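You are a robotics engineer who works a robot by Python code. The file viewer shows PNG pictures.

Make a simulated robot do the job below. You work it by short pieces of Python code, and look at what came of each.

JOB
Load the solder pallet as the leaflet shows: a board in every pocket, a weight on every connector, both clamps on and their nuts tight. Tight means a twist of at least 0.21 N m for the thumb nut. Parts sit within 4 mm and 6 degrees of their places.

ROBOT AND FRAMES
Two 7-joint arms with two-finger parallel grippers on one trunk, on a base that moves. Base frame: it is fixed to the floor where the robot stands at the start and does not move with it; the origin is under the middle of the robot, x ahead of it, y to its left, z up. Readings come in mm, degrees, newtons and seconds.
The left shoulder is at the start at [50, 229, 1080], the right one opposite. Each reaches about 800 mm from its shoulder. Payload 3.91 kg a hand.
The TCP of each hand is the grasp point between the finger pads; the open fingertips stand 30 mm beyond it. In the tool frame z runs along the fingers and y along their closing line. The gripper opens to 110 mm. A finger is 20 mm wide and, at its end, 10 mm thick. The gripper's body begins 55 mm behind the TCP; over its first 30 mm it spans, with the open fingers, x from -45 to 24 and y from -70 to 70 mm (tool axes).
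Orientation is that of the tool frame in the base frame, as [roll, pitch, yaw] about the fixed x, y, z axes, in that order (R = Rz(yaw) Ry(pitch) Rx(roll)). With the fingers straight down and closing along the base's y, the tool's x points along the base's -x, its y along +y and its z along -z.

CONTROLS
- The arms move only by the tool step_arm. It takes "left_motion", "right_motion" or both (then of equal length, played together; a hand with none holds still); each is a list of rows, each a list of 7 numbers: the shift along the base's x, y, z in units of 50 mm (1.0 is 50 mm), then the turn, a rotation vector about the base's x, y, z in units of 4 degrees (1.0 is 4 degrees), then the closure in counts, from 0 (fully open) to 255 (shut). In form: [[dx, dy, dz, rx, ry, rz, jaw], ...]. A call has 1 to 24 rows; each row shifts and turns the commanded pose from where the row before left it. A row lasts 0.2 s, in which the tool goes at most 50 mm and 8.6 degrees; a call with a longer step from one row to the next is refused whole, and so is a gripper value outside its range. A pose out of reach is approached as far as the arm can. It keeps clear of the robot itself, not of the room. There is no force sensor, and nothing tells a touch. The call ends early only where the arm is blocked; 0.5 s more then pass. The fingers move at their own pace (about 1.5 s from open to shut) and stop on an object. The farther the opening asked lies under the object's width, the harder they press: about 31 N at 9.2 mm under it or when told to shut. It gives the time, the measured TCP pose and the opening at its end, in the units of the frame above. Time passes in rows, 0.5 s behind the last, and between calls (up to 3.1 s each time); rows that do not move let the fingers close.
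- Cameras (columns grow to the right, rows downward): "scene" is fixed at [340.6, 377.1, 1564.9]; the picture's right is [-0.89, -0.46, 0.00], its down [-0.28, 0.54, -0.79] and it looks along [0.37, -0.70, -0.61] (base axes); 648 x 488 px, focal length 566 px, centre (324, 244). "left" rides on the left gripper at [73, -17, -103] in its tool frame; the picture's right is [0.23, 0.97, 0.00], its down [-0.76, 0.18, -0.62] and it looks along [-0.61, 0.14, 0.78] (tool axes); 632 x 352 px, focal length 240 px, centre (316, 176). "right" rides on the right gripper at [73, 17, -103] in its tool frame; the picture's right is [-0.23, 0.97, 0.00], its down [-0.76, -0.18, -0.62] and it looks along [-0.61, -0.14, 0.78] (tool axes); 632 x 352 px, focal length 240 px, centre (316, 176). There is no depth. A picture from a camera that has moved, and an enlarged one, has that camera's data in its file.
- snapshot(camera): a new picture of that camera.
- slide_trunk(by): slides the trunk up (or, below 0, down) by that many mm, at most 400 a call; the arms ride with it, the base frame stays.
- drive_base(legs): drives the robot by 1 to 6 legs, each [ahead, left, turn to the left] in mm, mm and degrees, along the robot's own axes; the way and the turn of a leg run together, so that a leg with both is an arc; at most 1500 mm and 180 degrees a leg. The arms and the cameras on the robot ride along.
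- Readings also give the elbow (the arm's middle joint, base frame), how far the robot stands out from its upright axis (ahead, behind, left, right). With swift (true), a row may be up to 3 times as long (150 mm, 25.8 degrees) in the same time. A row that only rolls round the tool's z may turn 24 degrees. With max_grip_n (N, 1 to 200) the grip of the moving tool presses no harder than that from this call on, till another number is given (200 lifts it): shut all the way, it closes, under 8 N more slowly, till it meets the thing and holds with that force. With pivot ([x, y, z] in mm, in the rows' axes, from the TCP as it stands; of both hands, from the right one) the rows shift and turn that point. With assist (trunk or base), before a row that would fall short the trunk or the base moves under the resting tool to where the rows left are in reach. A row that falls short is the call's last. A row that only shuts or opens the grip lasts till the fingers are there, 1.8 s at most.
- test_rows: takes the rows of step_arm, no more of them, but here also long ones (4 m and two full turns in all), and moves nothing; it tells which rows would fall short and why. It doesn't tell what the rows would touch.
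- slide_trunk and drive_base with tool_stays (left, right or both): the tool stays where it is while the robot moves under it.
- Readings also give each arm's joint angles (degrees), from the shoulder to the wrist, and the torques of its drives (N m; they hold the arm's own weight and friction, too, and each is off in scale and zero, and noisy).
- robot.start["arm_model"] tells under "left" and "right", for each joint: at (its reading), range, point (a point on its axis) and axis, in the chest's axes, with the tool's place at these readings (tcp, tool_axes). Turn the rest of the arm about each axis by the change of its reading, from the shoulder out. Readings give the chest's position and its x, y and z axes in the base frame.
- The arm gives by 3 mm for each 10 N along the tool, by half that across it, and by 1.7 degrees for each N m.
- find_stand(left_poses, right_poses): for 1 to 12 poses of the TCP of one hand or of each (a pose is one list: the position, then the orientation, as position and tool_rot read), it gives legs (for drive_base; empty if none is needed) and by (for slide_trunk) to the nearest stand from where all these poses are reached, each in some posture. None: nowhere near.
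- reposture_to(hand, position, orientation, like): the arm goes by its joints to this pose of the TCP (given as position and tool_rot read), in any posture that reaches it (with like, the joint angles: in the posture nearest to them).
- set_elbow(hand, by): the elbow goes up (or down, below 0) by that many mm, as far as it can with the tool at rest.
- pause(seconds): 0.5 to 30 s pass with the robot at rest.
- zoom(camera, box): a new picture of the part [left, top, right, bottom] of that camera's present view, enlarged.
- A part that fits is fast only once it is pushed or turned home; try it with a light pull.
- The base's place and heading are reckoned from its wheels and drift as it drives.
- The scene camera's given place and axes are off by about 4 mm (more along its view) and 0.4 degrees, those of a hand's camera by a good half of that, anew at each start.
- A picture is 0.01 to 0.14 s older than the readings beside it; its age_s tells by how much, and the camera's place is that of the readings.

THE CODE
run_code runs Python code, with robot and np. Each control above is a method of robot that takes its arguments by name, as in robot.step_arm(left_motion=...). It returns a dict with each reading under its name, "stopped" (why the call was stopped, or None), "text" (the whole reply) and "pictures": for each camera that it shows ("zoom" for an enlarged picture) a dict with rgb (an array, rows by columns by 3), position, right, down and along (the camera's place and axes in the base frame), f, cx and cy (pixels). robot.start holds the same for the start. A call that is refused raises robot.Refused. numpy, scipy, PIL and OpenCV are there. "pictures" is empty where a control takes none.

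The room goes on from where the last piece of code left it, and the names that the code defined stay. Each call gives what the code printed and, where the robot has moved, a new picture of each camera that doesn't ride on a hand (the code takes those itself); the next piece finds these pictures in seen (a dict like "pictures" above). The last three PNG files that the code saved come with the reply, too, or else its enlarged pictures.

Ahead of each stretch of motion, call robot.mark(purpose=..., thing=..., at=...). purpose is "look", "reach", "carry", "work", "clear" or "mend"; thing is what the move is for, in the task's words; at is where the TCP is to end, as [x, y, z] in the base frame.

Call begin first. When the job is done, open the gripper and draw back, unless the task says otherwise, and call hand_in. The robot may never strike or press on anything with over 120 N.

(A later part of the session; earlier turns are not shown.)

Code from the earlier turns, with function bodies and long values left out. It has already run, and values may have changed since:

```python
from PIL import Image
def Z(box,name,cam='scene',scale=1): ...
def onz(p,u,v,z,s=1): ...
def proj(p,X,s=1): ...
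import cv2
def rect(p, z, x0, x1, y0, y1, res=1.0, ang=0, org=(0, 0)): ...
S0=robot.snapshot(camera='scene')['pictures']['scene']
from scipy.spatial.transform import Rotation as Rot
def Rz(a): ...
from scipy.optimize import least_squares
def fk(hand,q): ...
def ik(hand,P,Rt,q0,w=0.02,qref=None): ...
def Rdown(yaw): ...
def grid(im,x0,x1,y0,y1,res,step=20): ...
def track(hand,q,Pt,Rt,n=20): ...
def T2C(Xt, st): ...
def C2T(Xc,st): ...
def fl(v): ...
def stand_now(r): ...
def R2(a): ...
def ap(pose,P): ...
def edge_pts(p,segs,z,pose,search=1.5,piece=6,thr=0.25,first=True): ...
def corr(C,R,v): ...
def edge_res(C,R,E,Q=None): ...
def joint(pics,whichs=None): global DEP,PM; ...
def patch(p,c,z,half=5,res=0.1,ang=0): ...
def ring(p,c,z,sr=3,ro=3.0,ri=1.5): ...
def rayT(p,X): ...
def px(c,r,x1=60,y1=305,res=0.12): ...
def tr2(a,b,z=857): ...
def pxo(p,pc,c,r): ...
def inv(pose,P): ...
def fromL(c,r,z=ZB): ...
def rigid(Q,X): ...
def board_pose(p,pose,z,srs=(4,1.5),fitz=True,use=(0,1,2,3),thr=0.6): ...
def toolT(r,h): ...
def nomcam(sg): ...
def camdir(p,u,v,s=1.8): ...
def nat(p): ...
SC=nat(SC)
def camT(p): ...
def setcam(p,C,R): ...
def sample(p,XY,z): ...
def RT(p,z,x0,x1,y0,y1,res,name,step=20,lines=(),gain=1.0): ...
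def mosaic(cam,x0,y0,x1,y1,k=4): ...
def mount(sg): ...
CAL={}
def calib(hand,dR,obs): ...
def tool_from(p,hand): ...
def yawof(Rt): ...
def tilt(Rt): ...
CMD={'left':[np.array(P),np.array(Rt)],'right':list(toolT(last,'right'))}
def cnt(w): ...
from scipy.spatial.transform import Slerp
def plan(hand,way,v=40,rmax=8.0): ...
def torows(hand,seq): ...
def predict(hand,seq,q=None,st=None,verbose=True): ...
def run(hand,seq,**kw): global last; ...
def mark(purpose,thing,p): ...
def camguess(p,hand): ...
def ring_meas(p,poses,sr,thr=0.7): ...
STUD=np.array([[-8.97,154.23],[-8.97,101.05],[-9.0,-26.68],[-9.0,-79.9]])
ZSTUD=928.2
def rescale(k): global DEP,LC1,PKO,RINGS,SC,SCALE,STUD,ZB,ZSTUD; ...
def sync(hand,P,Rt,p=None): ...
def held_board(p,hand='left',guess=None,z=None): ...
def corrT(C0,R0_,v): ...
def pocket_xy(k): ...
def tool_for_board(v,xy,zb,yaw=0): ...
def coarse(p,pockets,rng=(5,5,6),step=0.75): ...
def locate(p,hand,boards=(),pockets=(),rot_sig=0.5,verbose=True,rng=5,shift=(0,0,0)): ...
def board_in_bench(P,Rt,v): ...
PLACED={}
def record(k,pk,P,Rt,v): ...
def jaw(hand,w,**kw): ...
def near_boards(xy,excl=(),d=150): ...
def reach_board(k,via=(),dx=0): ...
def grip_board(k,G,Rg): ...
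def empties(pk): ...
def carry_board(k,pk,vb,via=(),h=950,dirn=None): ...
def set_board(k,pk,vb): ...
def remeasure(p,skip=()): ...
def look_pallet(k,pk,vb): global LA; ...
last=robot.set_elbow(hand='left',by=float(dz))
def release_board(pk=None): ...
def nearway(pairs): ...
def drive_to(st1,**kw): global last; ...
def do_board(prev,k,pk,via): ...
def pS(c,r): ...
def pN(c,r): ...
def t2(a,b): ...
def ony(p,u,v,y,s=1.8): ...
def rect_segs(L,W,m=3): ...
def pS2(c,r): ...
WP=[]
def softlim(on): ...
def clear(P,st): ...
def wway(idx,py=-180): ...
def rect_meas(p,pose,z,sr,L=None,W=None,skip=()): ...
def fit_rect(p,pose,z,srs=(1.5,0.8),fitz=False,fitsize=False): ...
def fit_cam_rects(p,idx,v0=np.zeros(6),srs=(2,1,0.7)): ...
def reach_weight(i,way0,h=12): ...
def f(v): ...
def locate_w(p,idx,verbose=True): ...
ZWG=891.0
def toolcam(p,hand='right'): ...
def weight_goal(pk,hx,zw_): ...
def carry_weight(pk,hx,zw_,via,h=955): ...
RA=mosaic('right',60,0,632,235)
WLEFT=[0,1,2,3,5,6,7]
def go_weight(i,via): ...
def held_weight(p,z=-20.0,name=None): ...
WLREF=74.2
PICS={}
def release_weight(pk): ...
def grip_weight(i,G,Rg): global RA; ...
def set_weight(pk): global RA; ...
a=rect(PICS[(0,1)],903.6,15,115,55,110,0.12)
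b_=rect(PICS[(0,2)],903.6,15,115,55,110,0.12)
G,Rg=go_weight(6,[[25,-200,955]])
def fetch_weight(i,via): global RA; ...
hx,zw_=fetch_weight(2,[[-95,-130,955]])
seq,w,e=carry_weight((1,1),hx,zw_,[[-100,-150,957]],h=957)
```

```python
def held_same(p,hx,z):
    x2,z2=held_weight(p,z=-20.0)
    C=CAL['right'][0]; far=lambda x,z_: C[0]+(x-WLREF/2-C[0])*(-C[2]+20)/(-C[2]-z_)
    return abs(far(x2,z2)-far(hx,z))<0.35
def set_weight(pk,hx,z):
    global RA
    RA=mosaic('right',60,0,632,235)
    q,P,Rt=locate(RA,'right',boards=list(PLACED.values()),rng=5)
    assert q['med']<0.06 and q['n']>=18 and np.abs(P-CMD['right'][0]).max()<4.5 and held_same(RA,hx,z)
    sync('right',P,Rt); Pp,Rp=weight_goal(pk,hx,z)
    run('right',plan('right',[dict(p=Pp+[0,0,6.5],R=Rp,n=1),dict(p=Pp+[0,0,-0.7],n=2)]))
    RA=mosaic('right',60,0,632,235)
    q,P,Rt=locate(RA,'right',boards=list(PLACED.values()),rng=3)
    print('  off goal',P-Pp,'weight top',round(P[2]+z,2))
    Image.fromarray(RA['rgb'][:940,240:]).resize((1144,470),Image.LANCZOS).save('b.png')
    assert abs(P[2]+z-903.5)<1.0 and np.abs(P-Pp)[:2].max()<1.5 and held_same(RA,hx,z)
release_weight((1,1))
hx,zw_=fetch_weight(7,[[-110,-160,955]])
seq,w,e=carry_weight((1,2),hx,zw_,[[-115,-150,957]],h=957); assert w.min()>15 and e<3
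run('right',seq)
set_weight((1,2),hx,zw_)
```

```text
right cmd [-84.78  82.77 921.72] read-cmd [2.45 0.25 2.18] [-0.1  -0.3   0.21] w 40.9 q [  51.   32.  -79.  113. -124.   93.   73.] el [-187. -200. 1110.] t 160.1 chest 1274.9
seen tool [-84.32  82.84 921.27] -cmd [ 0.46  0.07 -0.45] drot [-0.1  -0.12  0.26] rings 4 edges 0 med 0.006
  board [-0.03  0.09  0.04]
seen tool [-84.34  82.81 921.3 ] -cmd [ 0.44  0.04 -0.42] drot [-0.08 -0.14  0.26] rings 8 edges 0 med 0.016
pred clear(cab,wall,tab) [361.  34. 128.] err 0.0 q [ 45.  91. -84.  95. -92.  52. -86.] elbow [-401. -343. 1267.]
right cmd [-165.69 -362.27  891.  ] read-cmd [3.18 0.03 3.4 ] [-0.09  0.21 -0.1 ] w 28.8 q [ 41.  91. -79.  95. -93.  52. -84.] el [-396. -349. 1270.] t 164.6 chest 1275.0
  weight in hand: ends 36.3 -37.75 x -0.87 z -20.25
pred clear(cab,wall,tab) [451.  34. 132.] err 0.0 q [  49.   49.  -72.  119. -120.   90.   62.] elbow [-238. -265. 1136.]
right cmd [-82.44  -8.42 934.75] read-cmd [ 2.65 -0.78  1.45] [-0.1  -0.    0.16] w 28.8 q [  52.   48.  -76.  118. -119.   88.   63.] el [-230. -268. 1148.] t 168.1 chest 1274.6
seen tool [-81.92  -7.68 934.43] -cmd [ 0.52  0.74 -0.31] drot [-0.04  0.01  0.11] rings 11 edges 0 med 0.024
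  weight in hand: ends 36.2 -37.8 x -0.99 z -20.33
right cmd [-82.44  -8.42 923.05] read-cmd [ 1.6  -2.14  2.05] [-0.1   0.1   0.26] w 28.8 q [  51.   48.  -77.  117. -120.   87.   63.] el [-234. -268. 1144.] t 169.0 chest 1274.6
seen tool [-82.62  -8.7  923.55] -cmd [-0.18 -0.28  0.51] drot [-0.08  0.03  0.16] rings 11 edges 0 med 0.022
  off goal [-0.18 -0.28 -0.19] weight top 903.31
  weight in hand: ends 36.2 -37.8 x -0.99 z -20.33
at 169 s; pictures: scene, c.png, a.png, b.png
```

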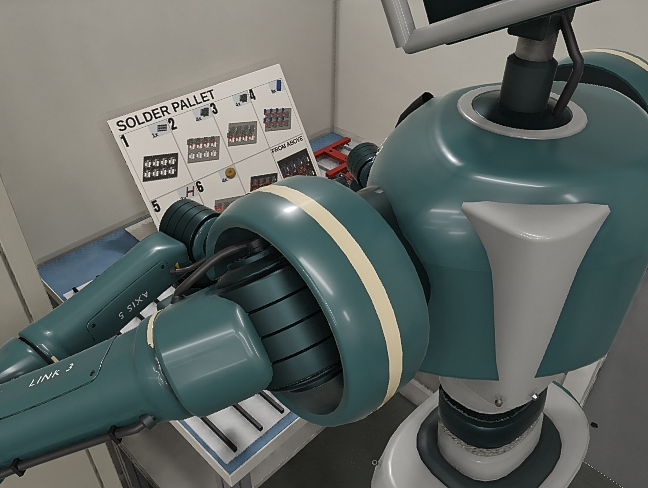

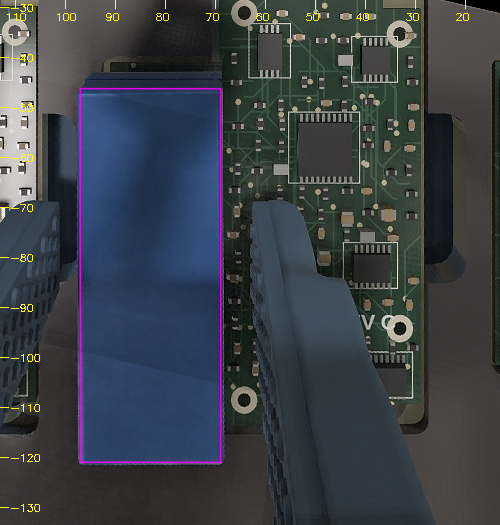

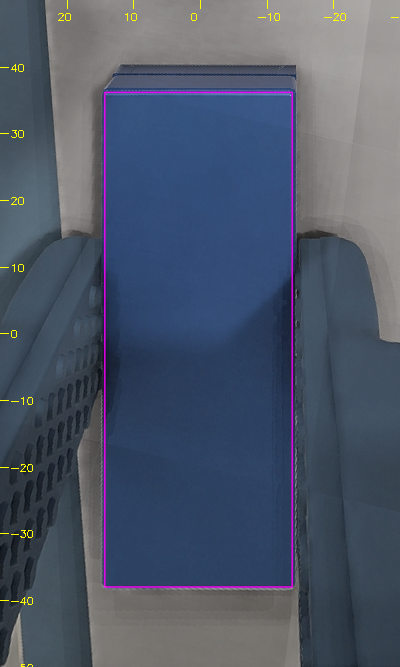

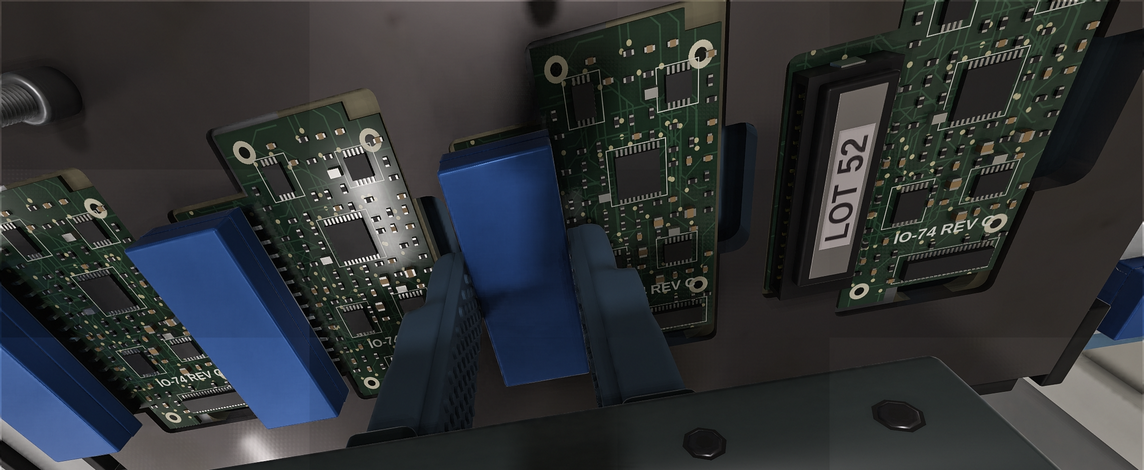

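```python
release_weight((1,2))
hx,zw_=fetch_weight(3,[[-125,-150,955]])
seq,w,e=carry_weight((1,3),hx,zw_,[[-120,-185,957]],h=957); assert w.min()>15 and e<3
run('right',seq)
set_weight((1,3),hx,zw_)
release_weight((1,3))
RT(SC,876.4,70,350,-440,-220,0.25,'a.png',10,gain=1.3);
```

```text
right cmd [-82.44  -8.42 923.05] read-cmd [ 1.6  -2.14  1.95] [-0.1   0.1   0.26] w 40.9 q [  51.   48.  -77.  117. -120.   87.   63.] el [-234. -268. 1144.] t 169.5 chest 1274.6
seen tool [-82.54  -8.55 923.52] -cmd [-0.1  -0.13  0.47] drot [-0.1   0.15  0.2 ] rings 7 edges 0 med 0.019
  board [-0.07  0.11  0.05]
seen tool [-82.57  -8.58 923.52] -cmd [-0.13 -0.15  0.47] drot [-0.09  0.13  0.2 ] rings 11 edges 0 med 0.017
pred clear(cab,wall,tab) [451.  33. 128.] err 0.0 q [  46.   90.  -84.  111. -106.   54.  -68.] elbow [-394. -343. 1261.]
right cmd [-164.87 -269.53  891.  ] read-cmd [ 1.47 -1.45  3.3 ] [-0.    0.2   0.14] w 29.1 q [  43.   89.  -81.  111. -107.   55.  -67.] el [-392. -348. 1257.] t 174.2 chest 1274.6
  weight in hand: ends 37.65 -36.55 x 0.55 z -20.0
pred clear(cab,wall,tab) [542.  33. 132.] err 0.0 q [  50.   64.  -73.  118. -114.   81.   49.] elbow [-289. -311. 1181.]
right cmd [-82.46 -99.76 934.5 ] read-cmd [ 1.61 -0.46  3.4 ] [-0.   -0.   -0.16] w 29.1 q [  53.   64.  -77.  117. -114.   80.   50.] el [-283. -315. 1188.] t 177.8 chest 1276.1
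seen tool [ -83.26 -100.1   935.18] -cmd [-0.79 -0.34  0.68] drot [ 0.09  0.01 -0.19] rings 10 edges 0 med 0.024
  weight in hand: ends 37.6 -36.5 x 0.46 z -20.16
right cmd [-82.46 -99.76 922.8 ] read-cmd [ 2.25 -1.2   2.8 ] [ 0.1   0.   -0.06] w 29.1 q [  52.   63.  -77.  116. -115.   78.   50.] el [-282. -313. 1186.] t 178.8 chest 1276.1
seen tool [-82.44 -99.32 923.64] -cmd [0.02 0.44 0.84] drot [ 0.08  0.01 -0.12] rings 10 edges 0 med 0.022
  off goal [0.02 0.44 0.14] weight top 903.64
  weight in hand: ends 37.6 -36.5 x 0.46 z -20.16
right cmd [-82.46 -99.76 922.8 ] read-cmd [ 2.19 -1.33  2.6 ] [0.1  0.   0.24] w 40.9 q [  52.   63.  -77.  116. -115.   78.   50.] el [-282. -313. 1186.] t 179.4 chest 1276.1
seen tool [-82.6  -99.3  923.38] -cmd [-0.14  0.46  0.58] drot [0.12 0.07 0.19] rings 6 edges 0 med 0.027
  board [-0.07  0.14 -0.01]
seen tool [-82.63 -99.31 923.4 ] -cmd [-0.16  0.45  0.6 ] drot [0.12 0.06 0.18] rings 10 edges 0 med 0.024
at 179 s; pictures: scene, b.png, c.png, a.png
```

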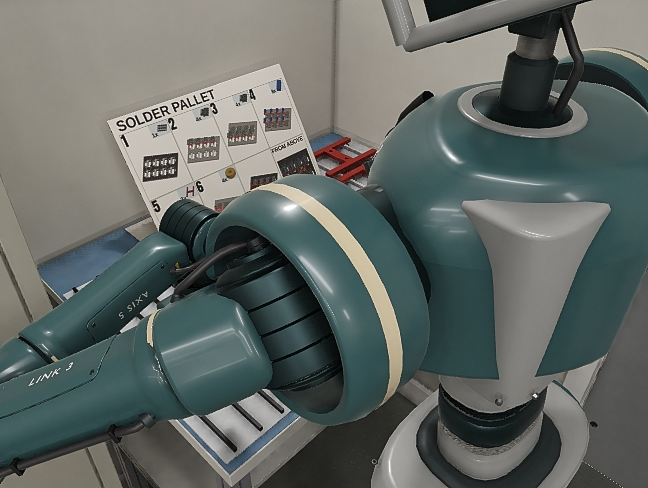

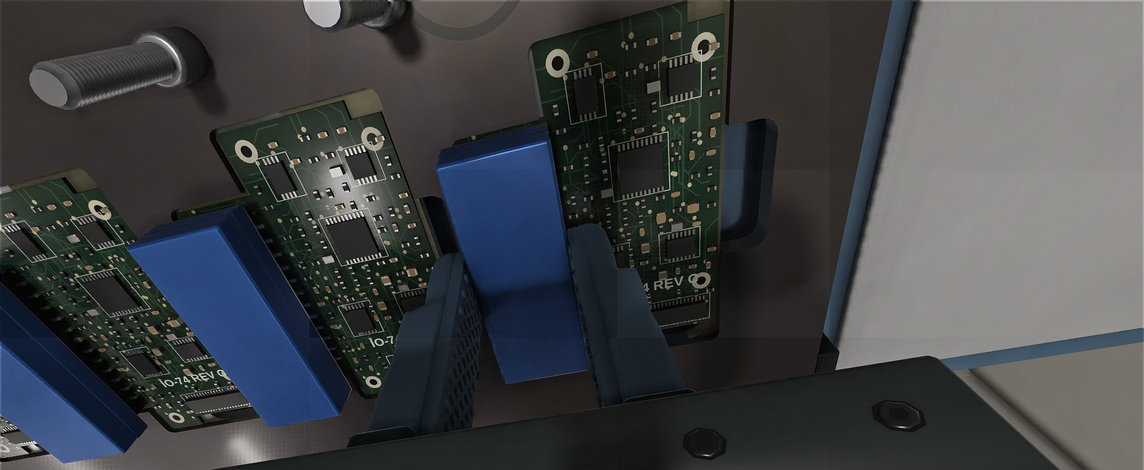

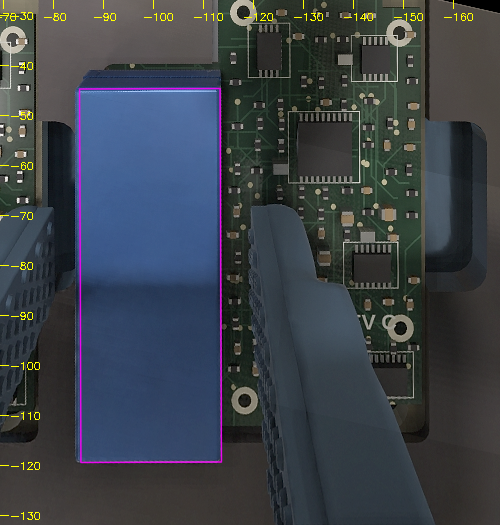

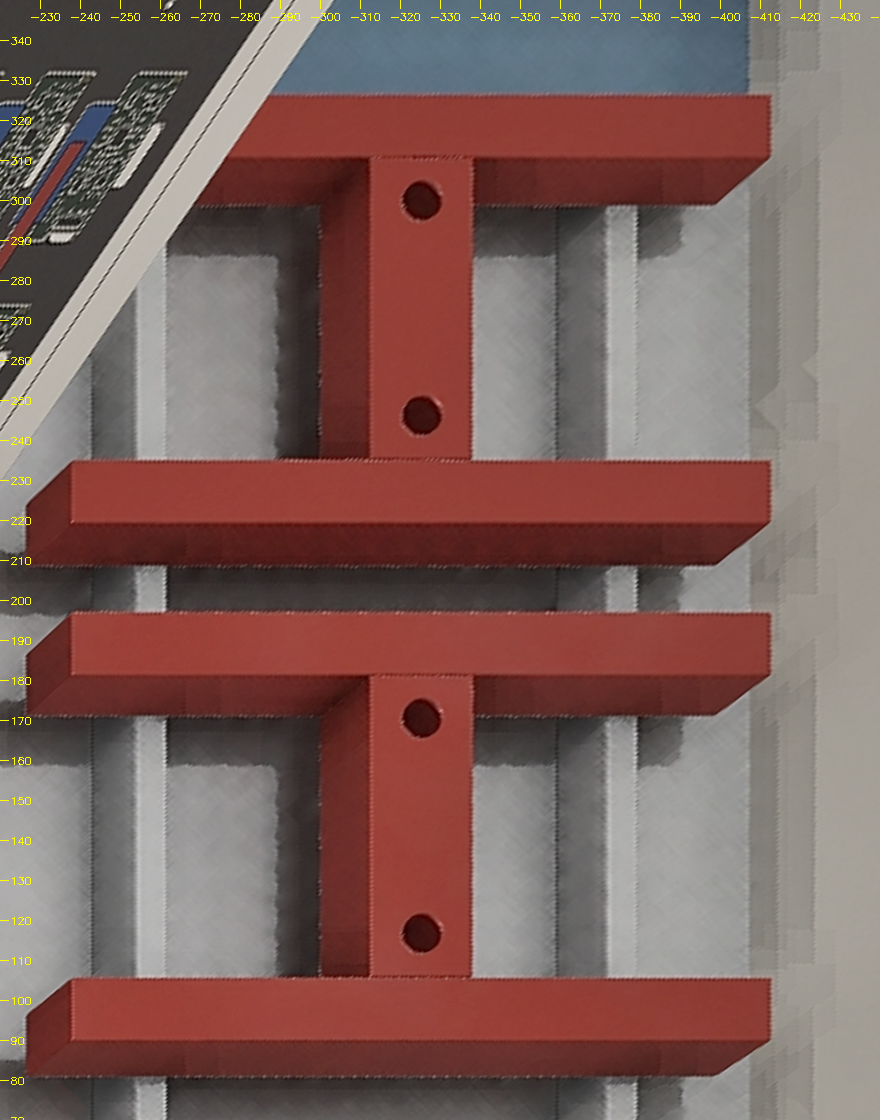

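```python
q=PICS[(1,3)]
zs=Z([70,0,175,58],'a.png',cam='right',scale=2); zs=setcam(zs,*camT(q))
print(STUD,ZSTUD,camT(q)[0])
# side view of the stud: plane through its axis, square to the line of sight
def sideview(p,xy,z0,z1,half=20,res=0.08):
    C=camT(p)[0]; d=np.array(xy)-C[:2]; d/=np.linalg.norm(d); t=np.array([-d[1],d[0]])
    zz=np.arange(z1,z0,-res); ss=np.arange(-half,half,res); Zg,Sg=np.meshgrid(zz,ss,indexing='ij')
    P=np.stack([xy[0]+t[0]*Sg,xy[1]+t[1]*Sg,Zg],-1); uv=(proj(p,P)-0.5).astype(np.float32)
    im=cv2.remap(p['rgb'],uv[...,0],uv[...,1],cv2.INTER_CUBIC); im=(255*(im/255.)**0.7).astype(np.uint8)
    for z in np.arange(np.ceil(z0/5)*5,z1,5):
        r=int((z1-z)/res); cv2.line(im,(0,r),(8,r),(255,255,0),1); cv2.putText(im,str(int(z)),(10,r+4),0,0.35,(255,255,0))
    for s_ in range(-half,half,5):
        c=int((s_+half)/res); cv2.line(im,(c,0),(c,8),(255,255,0),1); cv2.putText(im,str(s_),(c-6,20),0,0.35,(255,255,0))
    return im
Image.fromarray(sideview(zs,STUD[2],870,940,15)).save('b.png')
RT(zs,ZSTUD,-20,2,-38,-16,0.04,'c.png',2,gain=1.3);
```

```text
[[ -9.05 155.54]
 [ -9.05 101.91]
 [ -9.08 -26.91]
 [ -9.08 -80.58]] 928.5842 [ -11.92 -111.85 1025.44]
at 179 s; pictures: a.png, b.png, c.png
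```

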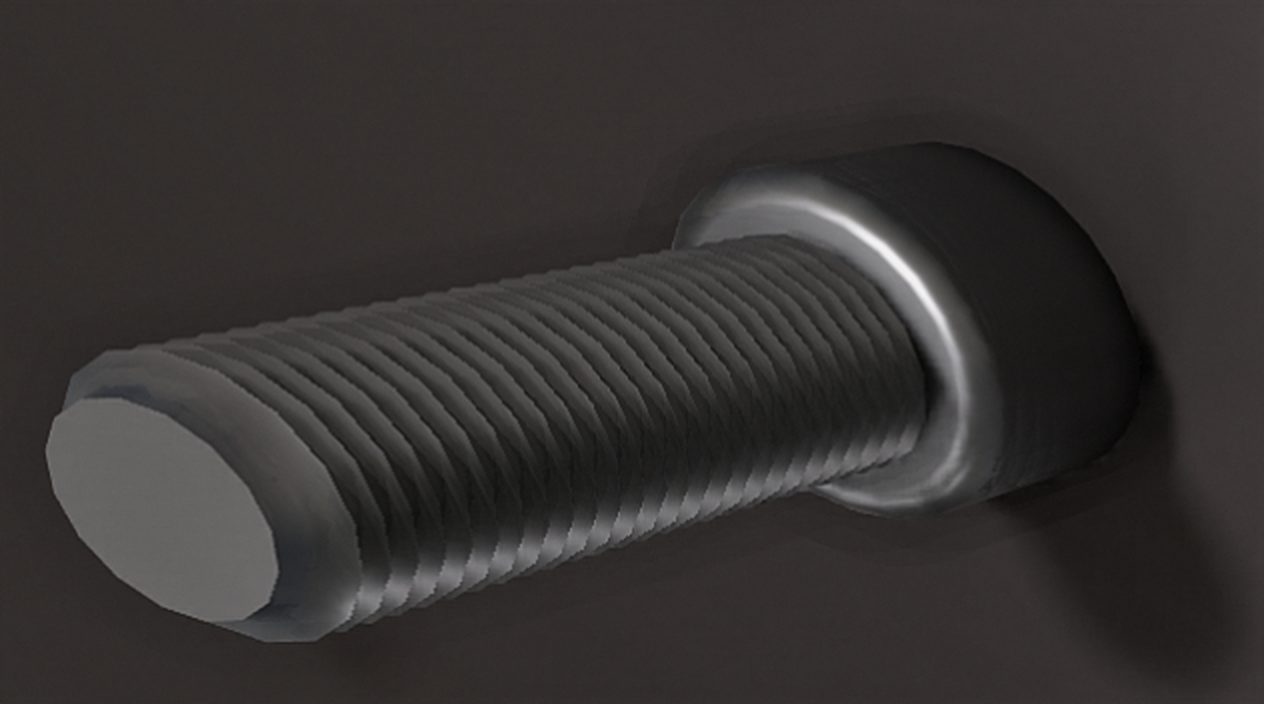

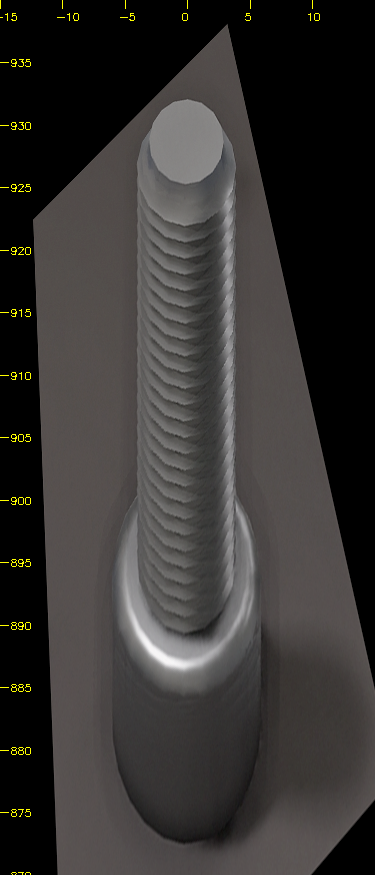

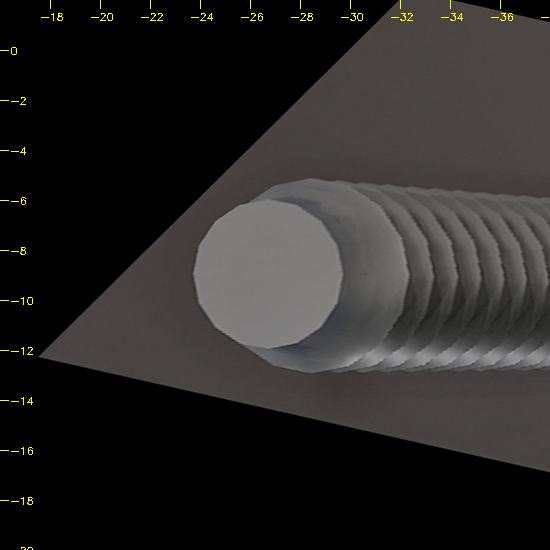

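```python
stA=(-418.7,3.9,-17.15,0)
Sx=setcam(S0,*camT(SC))
for uv in [(447,375),(470,335),(445,441),(418,425),(400,470),(645,370),(520,425)]:
    print(uv,[T2C(onz(Sx,*uv,z),stA).round(0) for z in (750,850,950)])
CLP=[np.array([143.7,-325.4]),np.array([273.2,-325.5])]; CLG=[STUD[:2].mean(0),STUD[2:].mean(0)]
def Rtilt(yaw,t): return Rdown(yaw)@Rot.from_euler('y',t,degrees=True).as_matrix()
def sim2(hand,q,st,way,n=6):
    worst=np.full(3,1e9);err=0;qs=[]
    for w in way:
        q,o=track(hand,q,T2C(w[:3],st),Rz(-st[2])@Rtilt(w[3],w[4] if len(w)>4 else 0),n)
        for qq,P,e in o: worst=np.minimum(worst,clear(P,st)); err=max(err,e); qs.append(qq)
    qs=np.array(qs); return q,worst.round(0),round(err,1),qs.min(0).round(0),qs.max(0).round(0)
print(Rtilt(-180,15)[:,2])
def cway(i,t=0):
    c=CLP[i];g=CLG[i]
    return [[120,-270,965,-180,t],[*c,930,-180,t],[*c,894,-180,t],[*c,950,-180,t],[120,-300,965,-180,t],[30,g[1]-30,970,-90,t],[*g,965,-90,t],[*g,930,-90,t],[*g,975,-90,t]]
softlim(True)
for st,t in [((-437,47,45,1275),0),((-463,-9,60,1275),0),((-430,30,35,1275),0),((-425,90,25,1275),15),((-425,110,20,1275),20),((-425,80,25,1200),10),((-420,150,10,1275),0),((-425,130,15,1275),0)]:
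    print(st,t,'S',C2T([50,-229,0],st)[:2].round(0))
    q,e=ik('right',T2C([100,-200,965],st),Rz(-st[2])@Rtilt(-180,0),[30,45,-30,85,-125,95,10],w=0.05)
    for i in (0,1):
        r=sim2('right',q,st,cway(i,t if i else 0)); print('   ',i,*r[1:])
softlim(False)
```

```text
(447, 375) [array([146.,  10., 750.]), array([ 87.,  74., 850.]), array([ 28., 139., 950.])]
(470, 335) [array([203., -93., 750.]), array([137., -16., 850.]), array([ 71.,  61., 950.])]
(445, 441) [array([ 39.,  98., 750.]), array([ -7., 152., 850.]), array([-52., 206., 950.])]
(418, 425) [array([ 85., 119., 750.]), array([ 33., 170., 850.]), array([-18., 221., 950.])]
(400, 470) [array([ 32., 192., 750.]), array([-13., 234., 850.]), array([-58., 277., 950.])]
(645, 370) [array([ -18., -320.,  750.]), array([ -57., -215.,  850.]), array([ -96., -110.,  950.])]
(520, 425) [array([  4., -31., 750.]), array([-38.,  38., 850.]), array([-79., 108., 950.])]
[ 0.26  0.   -0.97]
(-437, 47, 45, 1275) 0 S [-240.  -80.]
    0 [310.  59.  91.] 3.4 [ -42.   43.  -49.   80. -125.   89.    1.] [  34.   65.   61.  123. -115.  104.   25.]
    1 [493.  38.  91.] 1.0 [ -54.   43.   10.   30. -123.   79.  -25.] [  11.   70.   61.  138. -111.  104.   25.]
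(-463, -9, 60, 1275) 0 S [-240.  -80.]
    0 [310.  60.  91.] 0.2 [  42.   72. -126.   80. -113.   38.    4.] [ 66. 127. -65. 123. -59.  82.  37.]
    1 [493.  49.  91.] 2.3 [  46.   83. -147.   30. -117.   40.  -27.] [ 75. 129. -91. 138.   4.  61.  37.]
(-430, 30, 35, 1275) 0 S [-258. -129.]
    0 [310.  19.  84.] 0.4 [ -27.   38.  -60.   82. -125.   89.   -2.] [  46.   60.   41.  117. -119.  104.   33.]
    1 [493.   2.  91.] 2.1 [ -35.   52.  -23.   32. -130.   82.  -17.] [  34.   74.   41.  133. -112.  104.   33.]
(-425, 90, 25, 1275) 15 S [-283.  -96.]
    0 [310.  52.  76.] 0.3 [  -9.   35.  -60.   71. -127.   88.  -10.] [  48.   60.   23.  114. -120.  104.   26.]
    1 [542.  30.  85.] 0.1 [ -29.   50.   -6.   38. -134.   69.  -39.] [  35.   67.   34.  129. -106.  101.   26.]
(-425, 110, 20, 1275) 20 S [-300.  -88.]
    0 [310.  47.  76.] 0.3 [   3.   32.  -62.   64. -127.   84.  -14.] [  49.   67.    1.  111. -113.  104.   27.]
    1 [558.  16.  80.] 1.5 [ -33.   48.  -25.   33. -129.   60.  -44.] [ 42.  81.  26. 125. -95.  93.  28.]
(-425, 80, 25, 1200) 10 S [-283. -106.]
    0 [310.  20.  79.] 0.6 [ -13.   38.  -74.   80. -113.   92.   -2.] [  67.   73.   27.  117. -102.  104.   35.]
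    1 [526.   7.  77.] 3.2 [ -40.   58.  -18.   45. -126.   50.  -28.] [ 45. 110.  39. 134. -85. 103.  35.]
(-420, 150, 10, 1275) 0 S [-331.  -67.]
    0 [310.  83.  79.] 0.3 [  29.   27.  -65.   48. -127.   84.  -21.] [  51.   58.  -21.  108. -120.  104.   19.]
    1 [493.  96. 104.] 56.2 [  20.   33.  -35.   15. -158.   70.  -45.] [  67.   56.    2.  120. -120.  104.   19.]
(-425, 130, 15, 1275) 0 S [-317.  -78.]
    0 [310.  67.  75.] 0.3 [  20.   30.  -63.   56. -127.   84.  -18.] [  50.   64.  -14.  109. -116.  104.   23.]
    1 [493.  45. 103.] 338.8 [  20.   37. -147.   14. -155.   50.  -27.] [118.  75. -10. 123. -56.  97.  23.]
at 179 s; pictures: none, as the robot has not moved
```

```python
NUT=[np.array(v) for v in ([47.6,-244.6],[47.6,-287.5],[47.6,-330.3],[56.8,-404.3])]
def nway(i,j):
    return [[*NUT[i],940,-90],[*NUT[i],892,-90],[*NUT[i],960,-90],[30,STUD[j][1]-30,985,-90],[*STUD[j],965,-90],[*STUD[j],945,-90],[*STUD[j],985,-90]]
softlim(True)
st0=stand_now(last); P0=CMD['right'][0]
pre=[[-82,-100,960,-180],[-40,-170,968,-180]]
q0=sim2('right',last['right_joint angles'],st0,pre)[0]
for st in [(-365,85,22,1275),(-375,100,20,1275),(-370,110,15,1275),(-380,95,28,1275),(-390,80,32,1275)]:
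    print(st,'S',C2T([50,-229,0],st)[:2].round(0),'leg',np.hypot(-170-st[0],332-st[1]).round(),'hip',round(st[0]+max(110*np.cos(np.radians(st[2])),60*np.cos(np.radians(st[2]))+190*np.sin(np.radians(st[2])))))
    # hand rides along
    for hp in ([-40,-170,968],[40,-200,968],[-30,-260,968]):
        q0=sim2('right',last['right_joint angles'],st0,[pre[0],[*hp,-180-(st[2]-st0[2])]])[0]
        p,R,P=fk('right',q0); w=np.min([clear(P,tuple(np.array(st0)+(np.array(st)-st0)*a)) for a in np.linspace(0,1,6)],0)
        r0=sim2('right',q0,st,cway(0)); r1=sim2('right',r0[0],st,cway(1))
        print('   ride',w.round(0),C2T(p,st).round(0),'c0',*r0[1:3],'c1',*r1[1:3],'nuts',[sim2('right',r1[0],st,nway(i,i))[1][1] for i in range(4)])
softlim(False)
```

```text
(-365, 85, 22, 1275) S [-233. -109.] leg 315.0 hip -238
   ride [518.  59. 164.] [142. -79. 967.] c0 [310.  -6.  91.] 0.1 c1 [377.  -5.  91.] 0.2 nuts [np.float64(-7.0), np.float64(-7.0), np.float64(-7.0), np.float64(-8.0)]
   ride [510.  95. 164.] [228. -71. 967.] c0 [310.  -6.  91.] 0.1 c1 [377.  -5.  91.] 0.2 nuts [np.float64(-7.0), np.float64(-7.0), np.float64(-6.0), np.float64(-7.0)]
   ride [568.  45. 164.] [ 191. -156.  967.] c0 [310.  -6.  91.] 0.1 c1 [377.  -5.  91.] 0.2 nuts [np.float64(-7.0), np.float64(-7.0), np.float64(-7.0), np.float64(-8.0)]
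(-375, 100, 20, 1275) S [-250.  -98.] leg 310.0 hip -254
   ride [521.  62. 164.] [126. -82. 967.] c0 [310.   6.  91.] 0.1 c1 [377.   6.  91.] 0.2 nuts [np.float64(0.0), np.float64(-1.0), np.float64(-1.0), np.float64(-1.0)]
   ride [516.  97. 164.] [212. -77. 967.] c0 [310.   6.  91.] 0.1 c1 [377.   6.  91.] 0.2 nuts [np.float64(1.0), np.float64(-0.0), np.float64(-0.0), np.float64(-1.0)]
   ride [564.  49. 164.] [ 172. -160.  967.] c0 [310.   6.  91.] 0.1 c1 [377.   6.  91.] 0.2 nuts [np.float64(0.0), np.float64(-1.0), np.float64(-1.0), np.float64(-1.0)]
(-370, 110, 15, 1275) S [-262.  -98.] leg 299.0 hip -263
   ride [554.  54. 164.] [ 114. -115.  967.] c0 [310.   7.  91.] 0.1 c1 [377.   7.  92.] 2.7 nuts [np.float64(-3.0), np.float64(-6.0), np.float64(-7.0), np.float64(-7.0)]
   ride [556.  92. 164.] [ 199. -117.  967.] c0 [310.   7.  91.] 0.1 c1 [377.   7.  92.] 2.7 nuts [np.float64(-3.0), np.float64(-6.0), np.float64(-7.0), np.float64(-7.0)]
   ride [568.  39. 164.] [ 152. -197.  967.] c0 [310.   7.  91.] 0.1 c1 [377.   7.  92.] 2.7 nuts [np.float64(-3.0), np.float64(-6.0), np.float64(-7.0), np.float64(-7.0)]
(-380, 95, 28, 1275) S [-228.  -84.] leg 317.0 hip -238
   ride [454.  70. 164.] [142. -15. 967.] c0 [310.  22.  91.] 0.2 c1 [377.  27.  91.] 0.2 nuts [np.float64(31.0), np.float64(31.0), np.float64(30.0), np.float64(5.0)]
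   ride [437. 100. 164.] [226.   2. 967.] c0 [310.  23.  91.] 0.2 c1 [377.  28.  91.] 0.2 nuts [np.float64(32.0), np.float64(33.0), np.float64(32.0), np.float64(5.0)]
   ride [525.  59. 164.] [198. -86. 967.] c0 [310.  22.  91.] 0.2 c1 [377.  27.  91.] 0.2 nuts [np.float64(31.0), np.float64(31.0), np.float64(30.0), np.float64(5.0)]
(-390, 80, 32, 1275) S [-226.  -88.] leg 335.0 hip -238
   ride [432.  70. 164.] [138.   7. 967.] c0 [310.  23.  91.] 0.2 c1 [377.  31.  91.] 0.3 nuts [np.float64(38.0), np.float64(38.0), np.float64(36.0), np.float64(5.0)]
   ride [410. 100. 164.] [221.  29. 967.] c0 [310.  24.  91.] 0.2 c1 [377.  32.  91.] 0.3 nuts [np.float64(39.0), np.float64(40.0), np.float64(37.0), np.float64(5.0)]
   ride [499.  59. 164.] [199. -60. 967.] c0 [310.  23.  91.] 0.2 c1 [377.  30.  91.] 0.3 nuts [np.float64(37.0), np.float64(37.0), np.float64(35.0), np.float64(5.0)]
at 179 s; pictures: none, as the robot has not moved
```

```python
st0=stand_now(last); stC=(-347,85,10,st0[3]); dth=stC[2]-st0[2]
pre=C2T(T2C([228,-305,965],stC),st0); print(pre)
P0=CMD['right'][0]
mark('reach','clamp',[*CLP[1],894])
seq=plan('right',[dict(p=P0+[0,0,17],v=17),dict(p=P0+[4,-14,36],v=28),dict(p=pre,R=Rdown(-180-dth),v=42,w=44)])
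softlim(True); q1,w,e=predict('right',seq); softlim(False); assert w.min()>15 and e<3
p,R,P=fk('right',q1); print('ride',np.min([clear(P,tuple(np.array(st0)+(np.array(stC)-st0)*a)) for a in np.linspace(0,1,6)],0))
p,R,P=fk('left',last['left_joint angles']); print('left',np.min([clear(P,tuple(np.array(st0)+(np.array(stC)-st0)*a)) for a in np.linspace(0,1,6)],0),C2T(p,stC))
run('right',seq)
p,R,P=fk('right',last['right_joint angles']); w=clear(P,stC); print(w); assert w.min()>20
drive_to(stC)
RA=mosaic('right',60,0,632,235)
Image.fromarray(RA['rgb'][:940,240:]).resize((1373,564),Image.LANCZOS).save('a.png')
```

```text
[  39.71 -317.51  965.  ]
pred clear(cab,wall,tab) [542.  72. 136.] err 0.0 q [  63.   61.  -70.   67. -101.   81.   15.] elbow [-256. -304. 1205.]
ride [572.75  31.25 162.  ]
left [ 65.66 713.2  179.96] [-85.04 306.65 995.45]
right cmd [  39.71 -317.51  965.  ] read-cmd [3.6 1.2 1.6] [0.32 0.03 0.1 ] w 44.1 q [  61.   60.  -68.   67. -102.   82.   15.] el [-256. -306. 1204.] t 181.5 chest 1276.1
[598.25  35.02 158.53]
leg [  72.2 -118.1   13.8]
left T [-92.26 306.22 999.3 ] rot [-180.0, -0.4, -1.9] w 35.0 q [50.1, 51.3, -68.9, 135.7, -115.3, 98.9, 83.7] elbowT [-215.94  577.63 1151.8 ]
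right T [ 213.72 -304.19  967.5 ] rot [-180.0, -0.1, -17.7] w 44.1 q [61.3, 59.8, -68.1, 67.2, -101.7, 81.4, 15.4] elbowT [ -76.38 -358.2  1205.3 ]
t 187.3 stop stopped in leg 1: the robot was blocked (the scanner: something stands in the base's way); the commanded pose is now the measured one baseT [-357.78   93.11] 9.0 out [598.0, 295.0, 525.0, 552.0] chest z 1276.5
Traceback (most recent call last):
  File "code90", line 12, in <module>
    drive_to(stC)
    ~~~~~~~~^^^^^
  File "code58", line 10, in drive_to
    if last['stopped']: raise RuntimeError(last['text'])
                        ^^^^^^^^^^^^^^^^^^^^^^^^^^^^^^^^
RuntimeError: time_s: 187.3
left_position: [716.8, -55.7, 995.0]
left_tool_rot: [-180.0, -0.4, -1.9]
left_gripper_width: 35.0
left_joint angles: [50.1, 51.3, -68.9, 135.7, -115.3, 98.9, 83.7]
left_joint torques: [7.9, 2.53, 3.84, 2.88, -0.11, -0.09, 0.09]
left_elbow: [677.1, 239.9, 1147.5]
right_position: [832.7, -728.6, 963.2]
right_tool_rot: [-180.0, -0.1, -17.7]
right_gripper_width: 44.1
right_joint angles: [61.3, 59.8, -68.1, 67.2, -101.7, 81.4, 15.4]
right_joint torques: [12.24, 3.79, 5.56, 1.13, 0.0, 0.01, 0.11]
right_elbow: [539.4, -696.2, 1201.0]
trunk travel left (down, up): [-496.0, 7.0]
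robot x, y, heading: [400.9, -182.7, -7.9]
stands out: [598.0, 295.0, 525.0, 552.0]
chest position: [401.9, -187.6, 1276.5]
chest axes: [[0.9908, -0.1356, 0.0], [0.1356, 0.9908, 0.0], [0.0, 0.0, 1.0]]
stopped in leg 1: the robot was blocked (the scanner: something stands in the base's way); the commanded pose is now the measured one
at 187 s; pictures: scene
```

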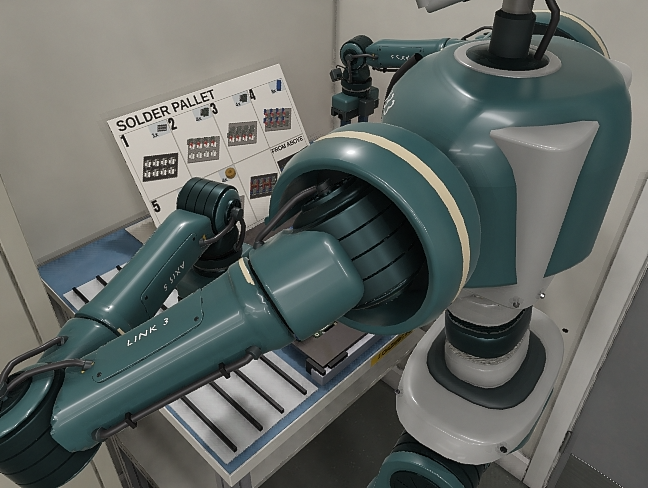

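```python
for h in CMD: CMD[h]=list(toolT(last,h))
RA=mosaic('right',60,0,632,235)
Image.fromarray(RA['rgb'][:940,240:]).resize((1373,564),Image.LANCZOS).save('a.png')
CMD['right'][0]=CMD['right'][0]-[2.3,-0.4,3.0]
RT(camguess(RA,'right'),876.4,70,350,-440,-220,0.3,'b.png',10,gain=1.3);
```

```text
at 187 s; pictures: a.png, b.png
```

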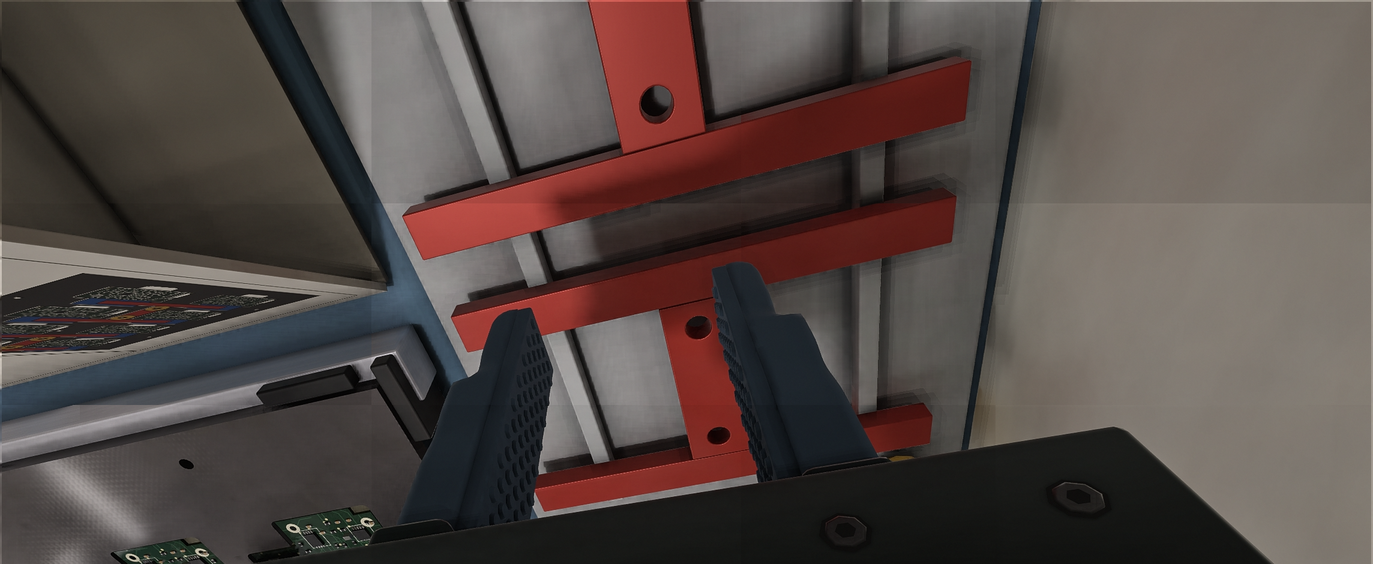

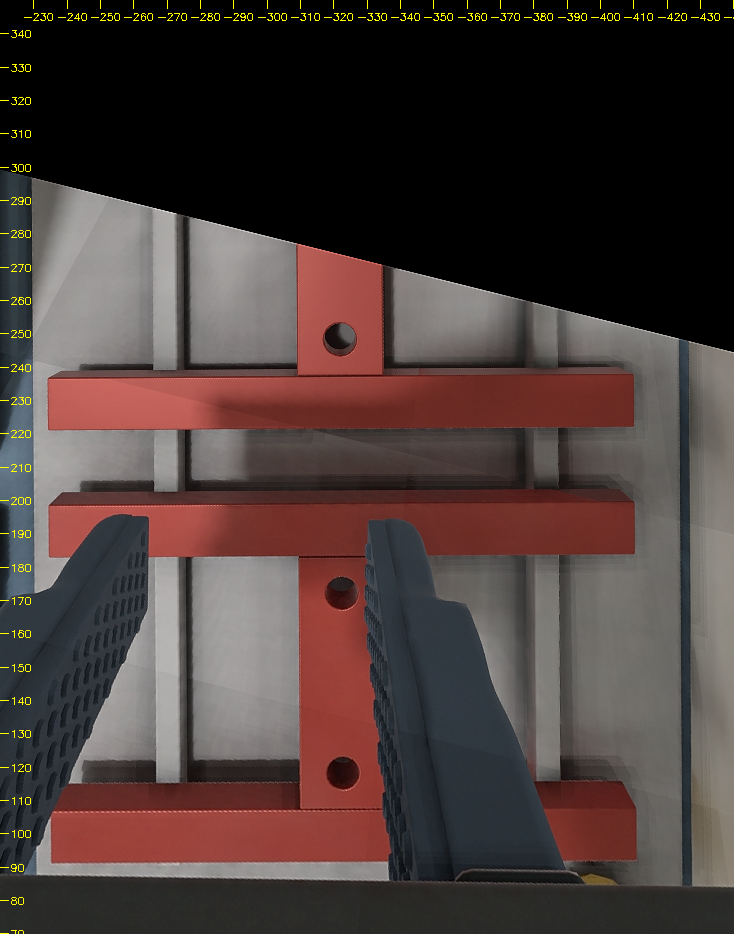

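```python
ZC=876.4
CM=dict(hx=26.85,r=4.8,w=12.75,xi=37.7,xo=53.4,L=87.6)
def clamp_segs():
    m=CM; S=[]
    for sg in (1,-1):
        S+=[((-m['xi']+2,sg*m['w']),(m['xi']-2,sg*m['w']),(0,sg)),((sg*m['xo'],-m['L']+3),(sg*m['xo'],m['L']-3),(sg,0))]
        for s2 in (1,-1):
            S+=[((sg*m['xi'],s2*(m['w']+3)),(sg*m['xi'],s2*(m['L']-3)),(-sg,0)),((sg*(m['xi']+2),s2*m['L']),(sg*(m['xo']-2),s2*m['L']),(0,s2))]
    return S
def circ_segs(c,r,n=16):
    S=[]
    for a in np.arange(n)*2*np.pi/n:
        u=np.array([np.cos(a),np.sin(a)]); t=np.array([-u[1],u[0]]); S.append((c+u*r-t*0.5,c+u*r+t*0.5,u))
    return S
def segs_meas(p,segs,pose,z,sr,piece=8,thr=0.15,first=False):
    C,R=camT(p); out=[]
    S=[(ap(pose,a),ap(pose,b),R2(pose[2])@np.array(n,float)) for a,b,n in segs]
    for e in edge_pts(p,S,z,(0,0,0),sr,first=first,thr=thr,piece=piece):
        d=(np.r_[e[3],z]-C)@R; out.append((e[0],e[1],e[2],z,d/d[2]))
    return out
def clamp_meas(p,pose,z,sr):
    # top edges only: search from the top face outward and take the first edge
    S=[(a,b,-np.array(n,float)) for a,b,n in clamp_segs()]
    for sg in (1,-1): S+=circ_segs(np.array([sg*CM['hx'],0]),CM['r'])
    return segs_meas(p,S,pose,z,sr,first=True)
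CLPOSE=[np.r_[CLP[0],0.],np.r_[CLP[1],0.]]
for i in range(2):
    for sr in (1.2,0.8):
        E=clamp_meas(SC,CLPOSE[i],ZC,sr); Q=inv(CLPOSE[i],np.array([e[1] for e in E]))
        r=least_squares(lambda v:edge_res(*camT(SC),E,ap(v,Q)),CLPOSE[i],loss='cauchy',f_scale=0.15); CLPOSE[i]=r.x
    ks=np.array([e[0] for e in E]); print(r.x,np.median(abs(r.fun)),np.array([np.median(r.fun[ks==k]) if (ks==k).any() else np.nan for k in range(12)]),np.median(r.fun[ks>=12]))
def locate_c(p,idx,shift=(0,0,0),yaw=0,srs=(2,1.2,0.7)):
    p=camguess(p,'right'); C0,R0_=camT(p); v=np.r_[shift,0,0,yaw]; p=setcam(p,*corr(C0,R0_,v))
    for sr in srs:
        E=sum([clamp_meas(p,CLPOSE[i],ZC,sr) for i in idx],[])
        r=least_squares(lambda v:np.r_[edge_res(*corr(C0,R0_,v),E),v[:3]*0.005,v[3:]*0.15],v,loss='soft_l1' if sr>1.5 else 'cauchy',f_scale=0.15); v=r.x
        p=setcam(p,*corr(C0,R0_,v))
    P,Rt=tool_from(p,'right'); p['med']=np.median(abs(r.fun[:len(E)]))
    print('seen tool',P,'-cmd',P-CMD['right'][0],'drot',np.degrees(Rot.from_matrix(Rt@CMD['right'][1].T).as_rotvec()),len(E),'med',round(p['med'],3))
    return p,P,Rt
RAc,P,Rt=locate_c(RA,[0,1],(-2.3,-3.3,0),-0.35)
E=clamp_meas(RAc,CLPOSE[0],ZC,0.8); res=edge_res(*camT(RAc),E); ks=np.array([e[0] for e in E]); print(np.array([np.median(res[ks==k]) if (ks==k).any() else np.nan for k in range(12)]),np.median(res[ks>=12]))
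RT(RAc,ZC,70,300,-440,-220,0.25,'b.png',10,gain=1.3,lines=[(ap(c,a),ap(c,b)) for c in CLPOSE for a,b,n in clamp_segs()]);
```

```text
[ 143.47 -325.12   -0.01] 0.17404334728557014 [-0.05  0.38  0.19  0.17  0.21  0.27  0.02 -0.    0.26  0.22  0.31  0.24] -0.1131257994118676
[ 272.77 -325.1     0.  ] 0.13216944067014205 [-0.02 -0.01  0.24  0.59  0.24  0.26  0.02 -0.02  0.17  0.21  0.24  0.24] -0.14076943293314043
seen tool [ 209.03 -306.66  964.28] -cmd [-2.39 -2.87 -0.22] drot [ 0.04 -0.21 -0.43] 181 med 0.175
[ 0.15  0.04  0.24 -0.32  0.18 -0.03  0.51  0.08  0.67 -0.1   0.37  0.29] 0.28068670029603415
at 187 s; pictures: b.png
```

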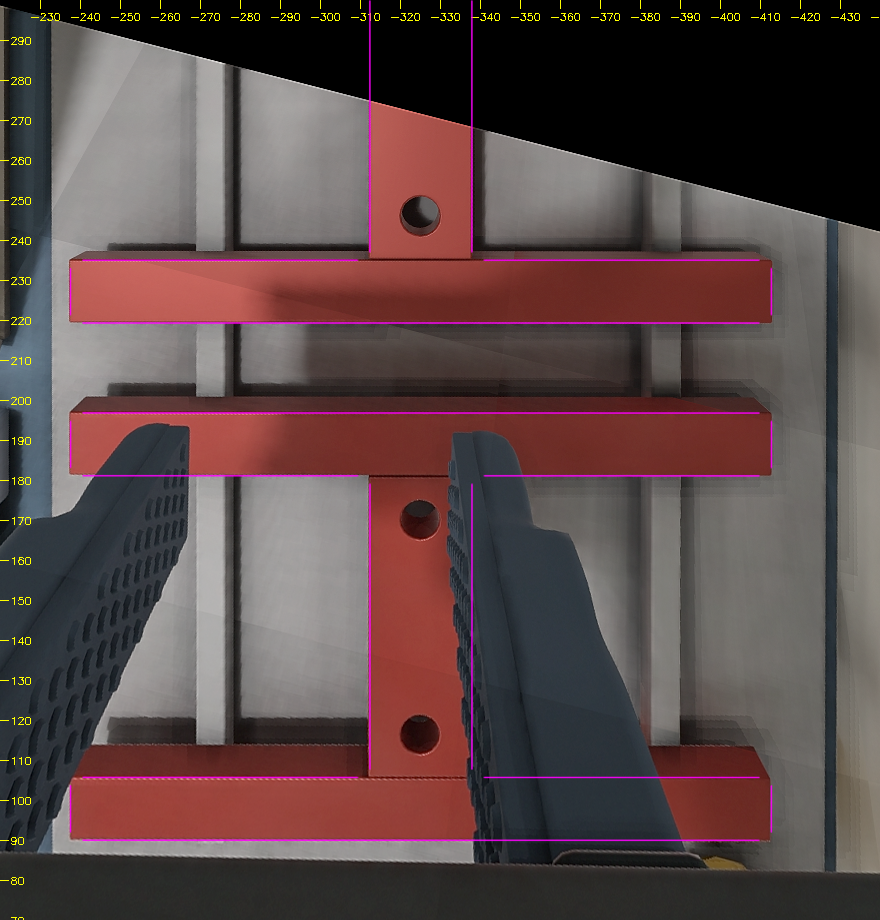

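```python
sync('right',P,Rt)
TILT=10; Rg=Rtilt(-180,TILT); G=np.r_[CLPOSE[1][:2],872]-22*Rg[:,2]; print(G)
mark('reach','clamp',G)
seq=plan('right',[dict(p=G+[-12,3,48],R=Rg,v=30,w=44),dict(p=G+[0,0,26],v=20),dict(p=G+[0,0,12],v=12),dict(p=G,v=8)])
softlim(True); q1,w,e=predict('right',seq); softlim(False); print(robot.test_rows(right_motion=torows('right',seq))['text']); assert w.min()>20 and e<3
run('right',seq)
RA=mosaic('right',60,0,632,235)
RAc,P,Rt=locate_c(RA,[1],srs=(3,2,1.2,0.7))
Image.fromarray(RA['rgb'][:940,240:]).resize((1373,564),Image.LANCZOS).save('a.png')
```

```text
[ 268.95 -325.1   893.67]
pred clear(cab,wall,tab) [598.  41.  88.] err 0.0 q [  58.   49.  -67.   44. -103.   64.    2.] elbow [ -52. -315. 1168.]
every row is in reach
right cmd [ 268.95 -325.1   893.67] read-cmd [5.27 4.34 2.33] [-0.    0.2   0.65] w 44.1 q [  58.   48.  -67.   43. -104.   64.    2.] el [ -45. -310. 1172.] t 189.0 chest 1276.5
seen tool [ 267.68 -325.2   894.24] -cmd [-1.27 -0.1   0.58] drot [-0.03 -2.71  0.07] 100 med 0.143
at 189 s; pictures: scene, a.png
```

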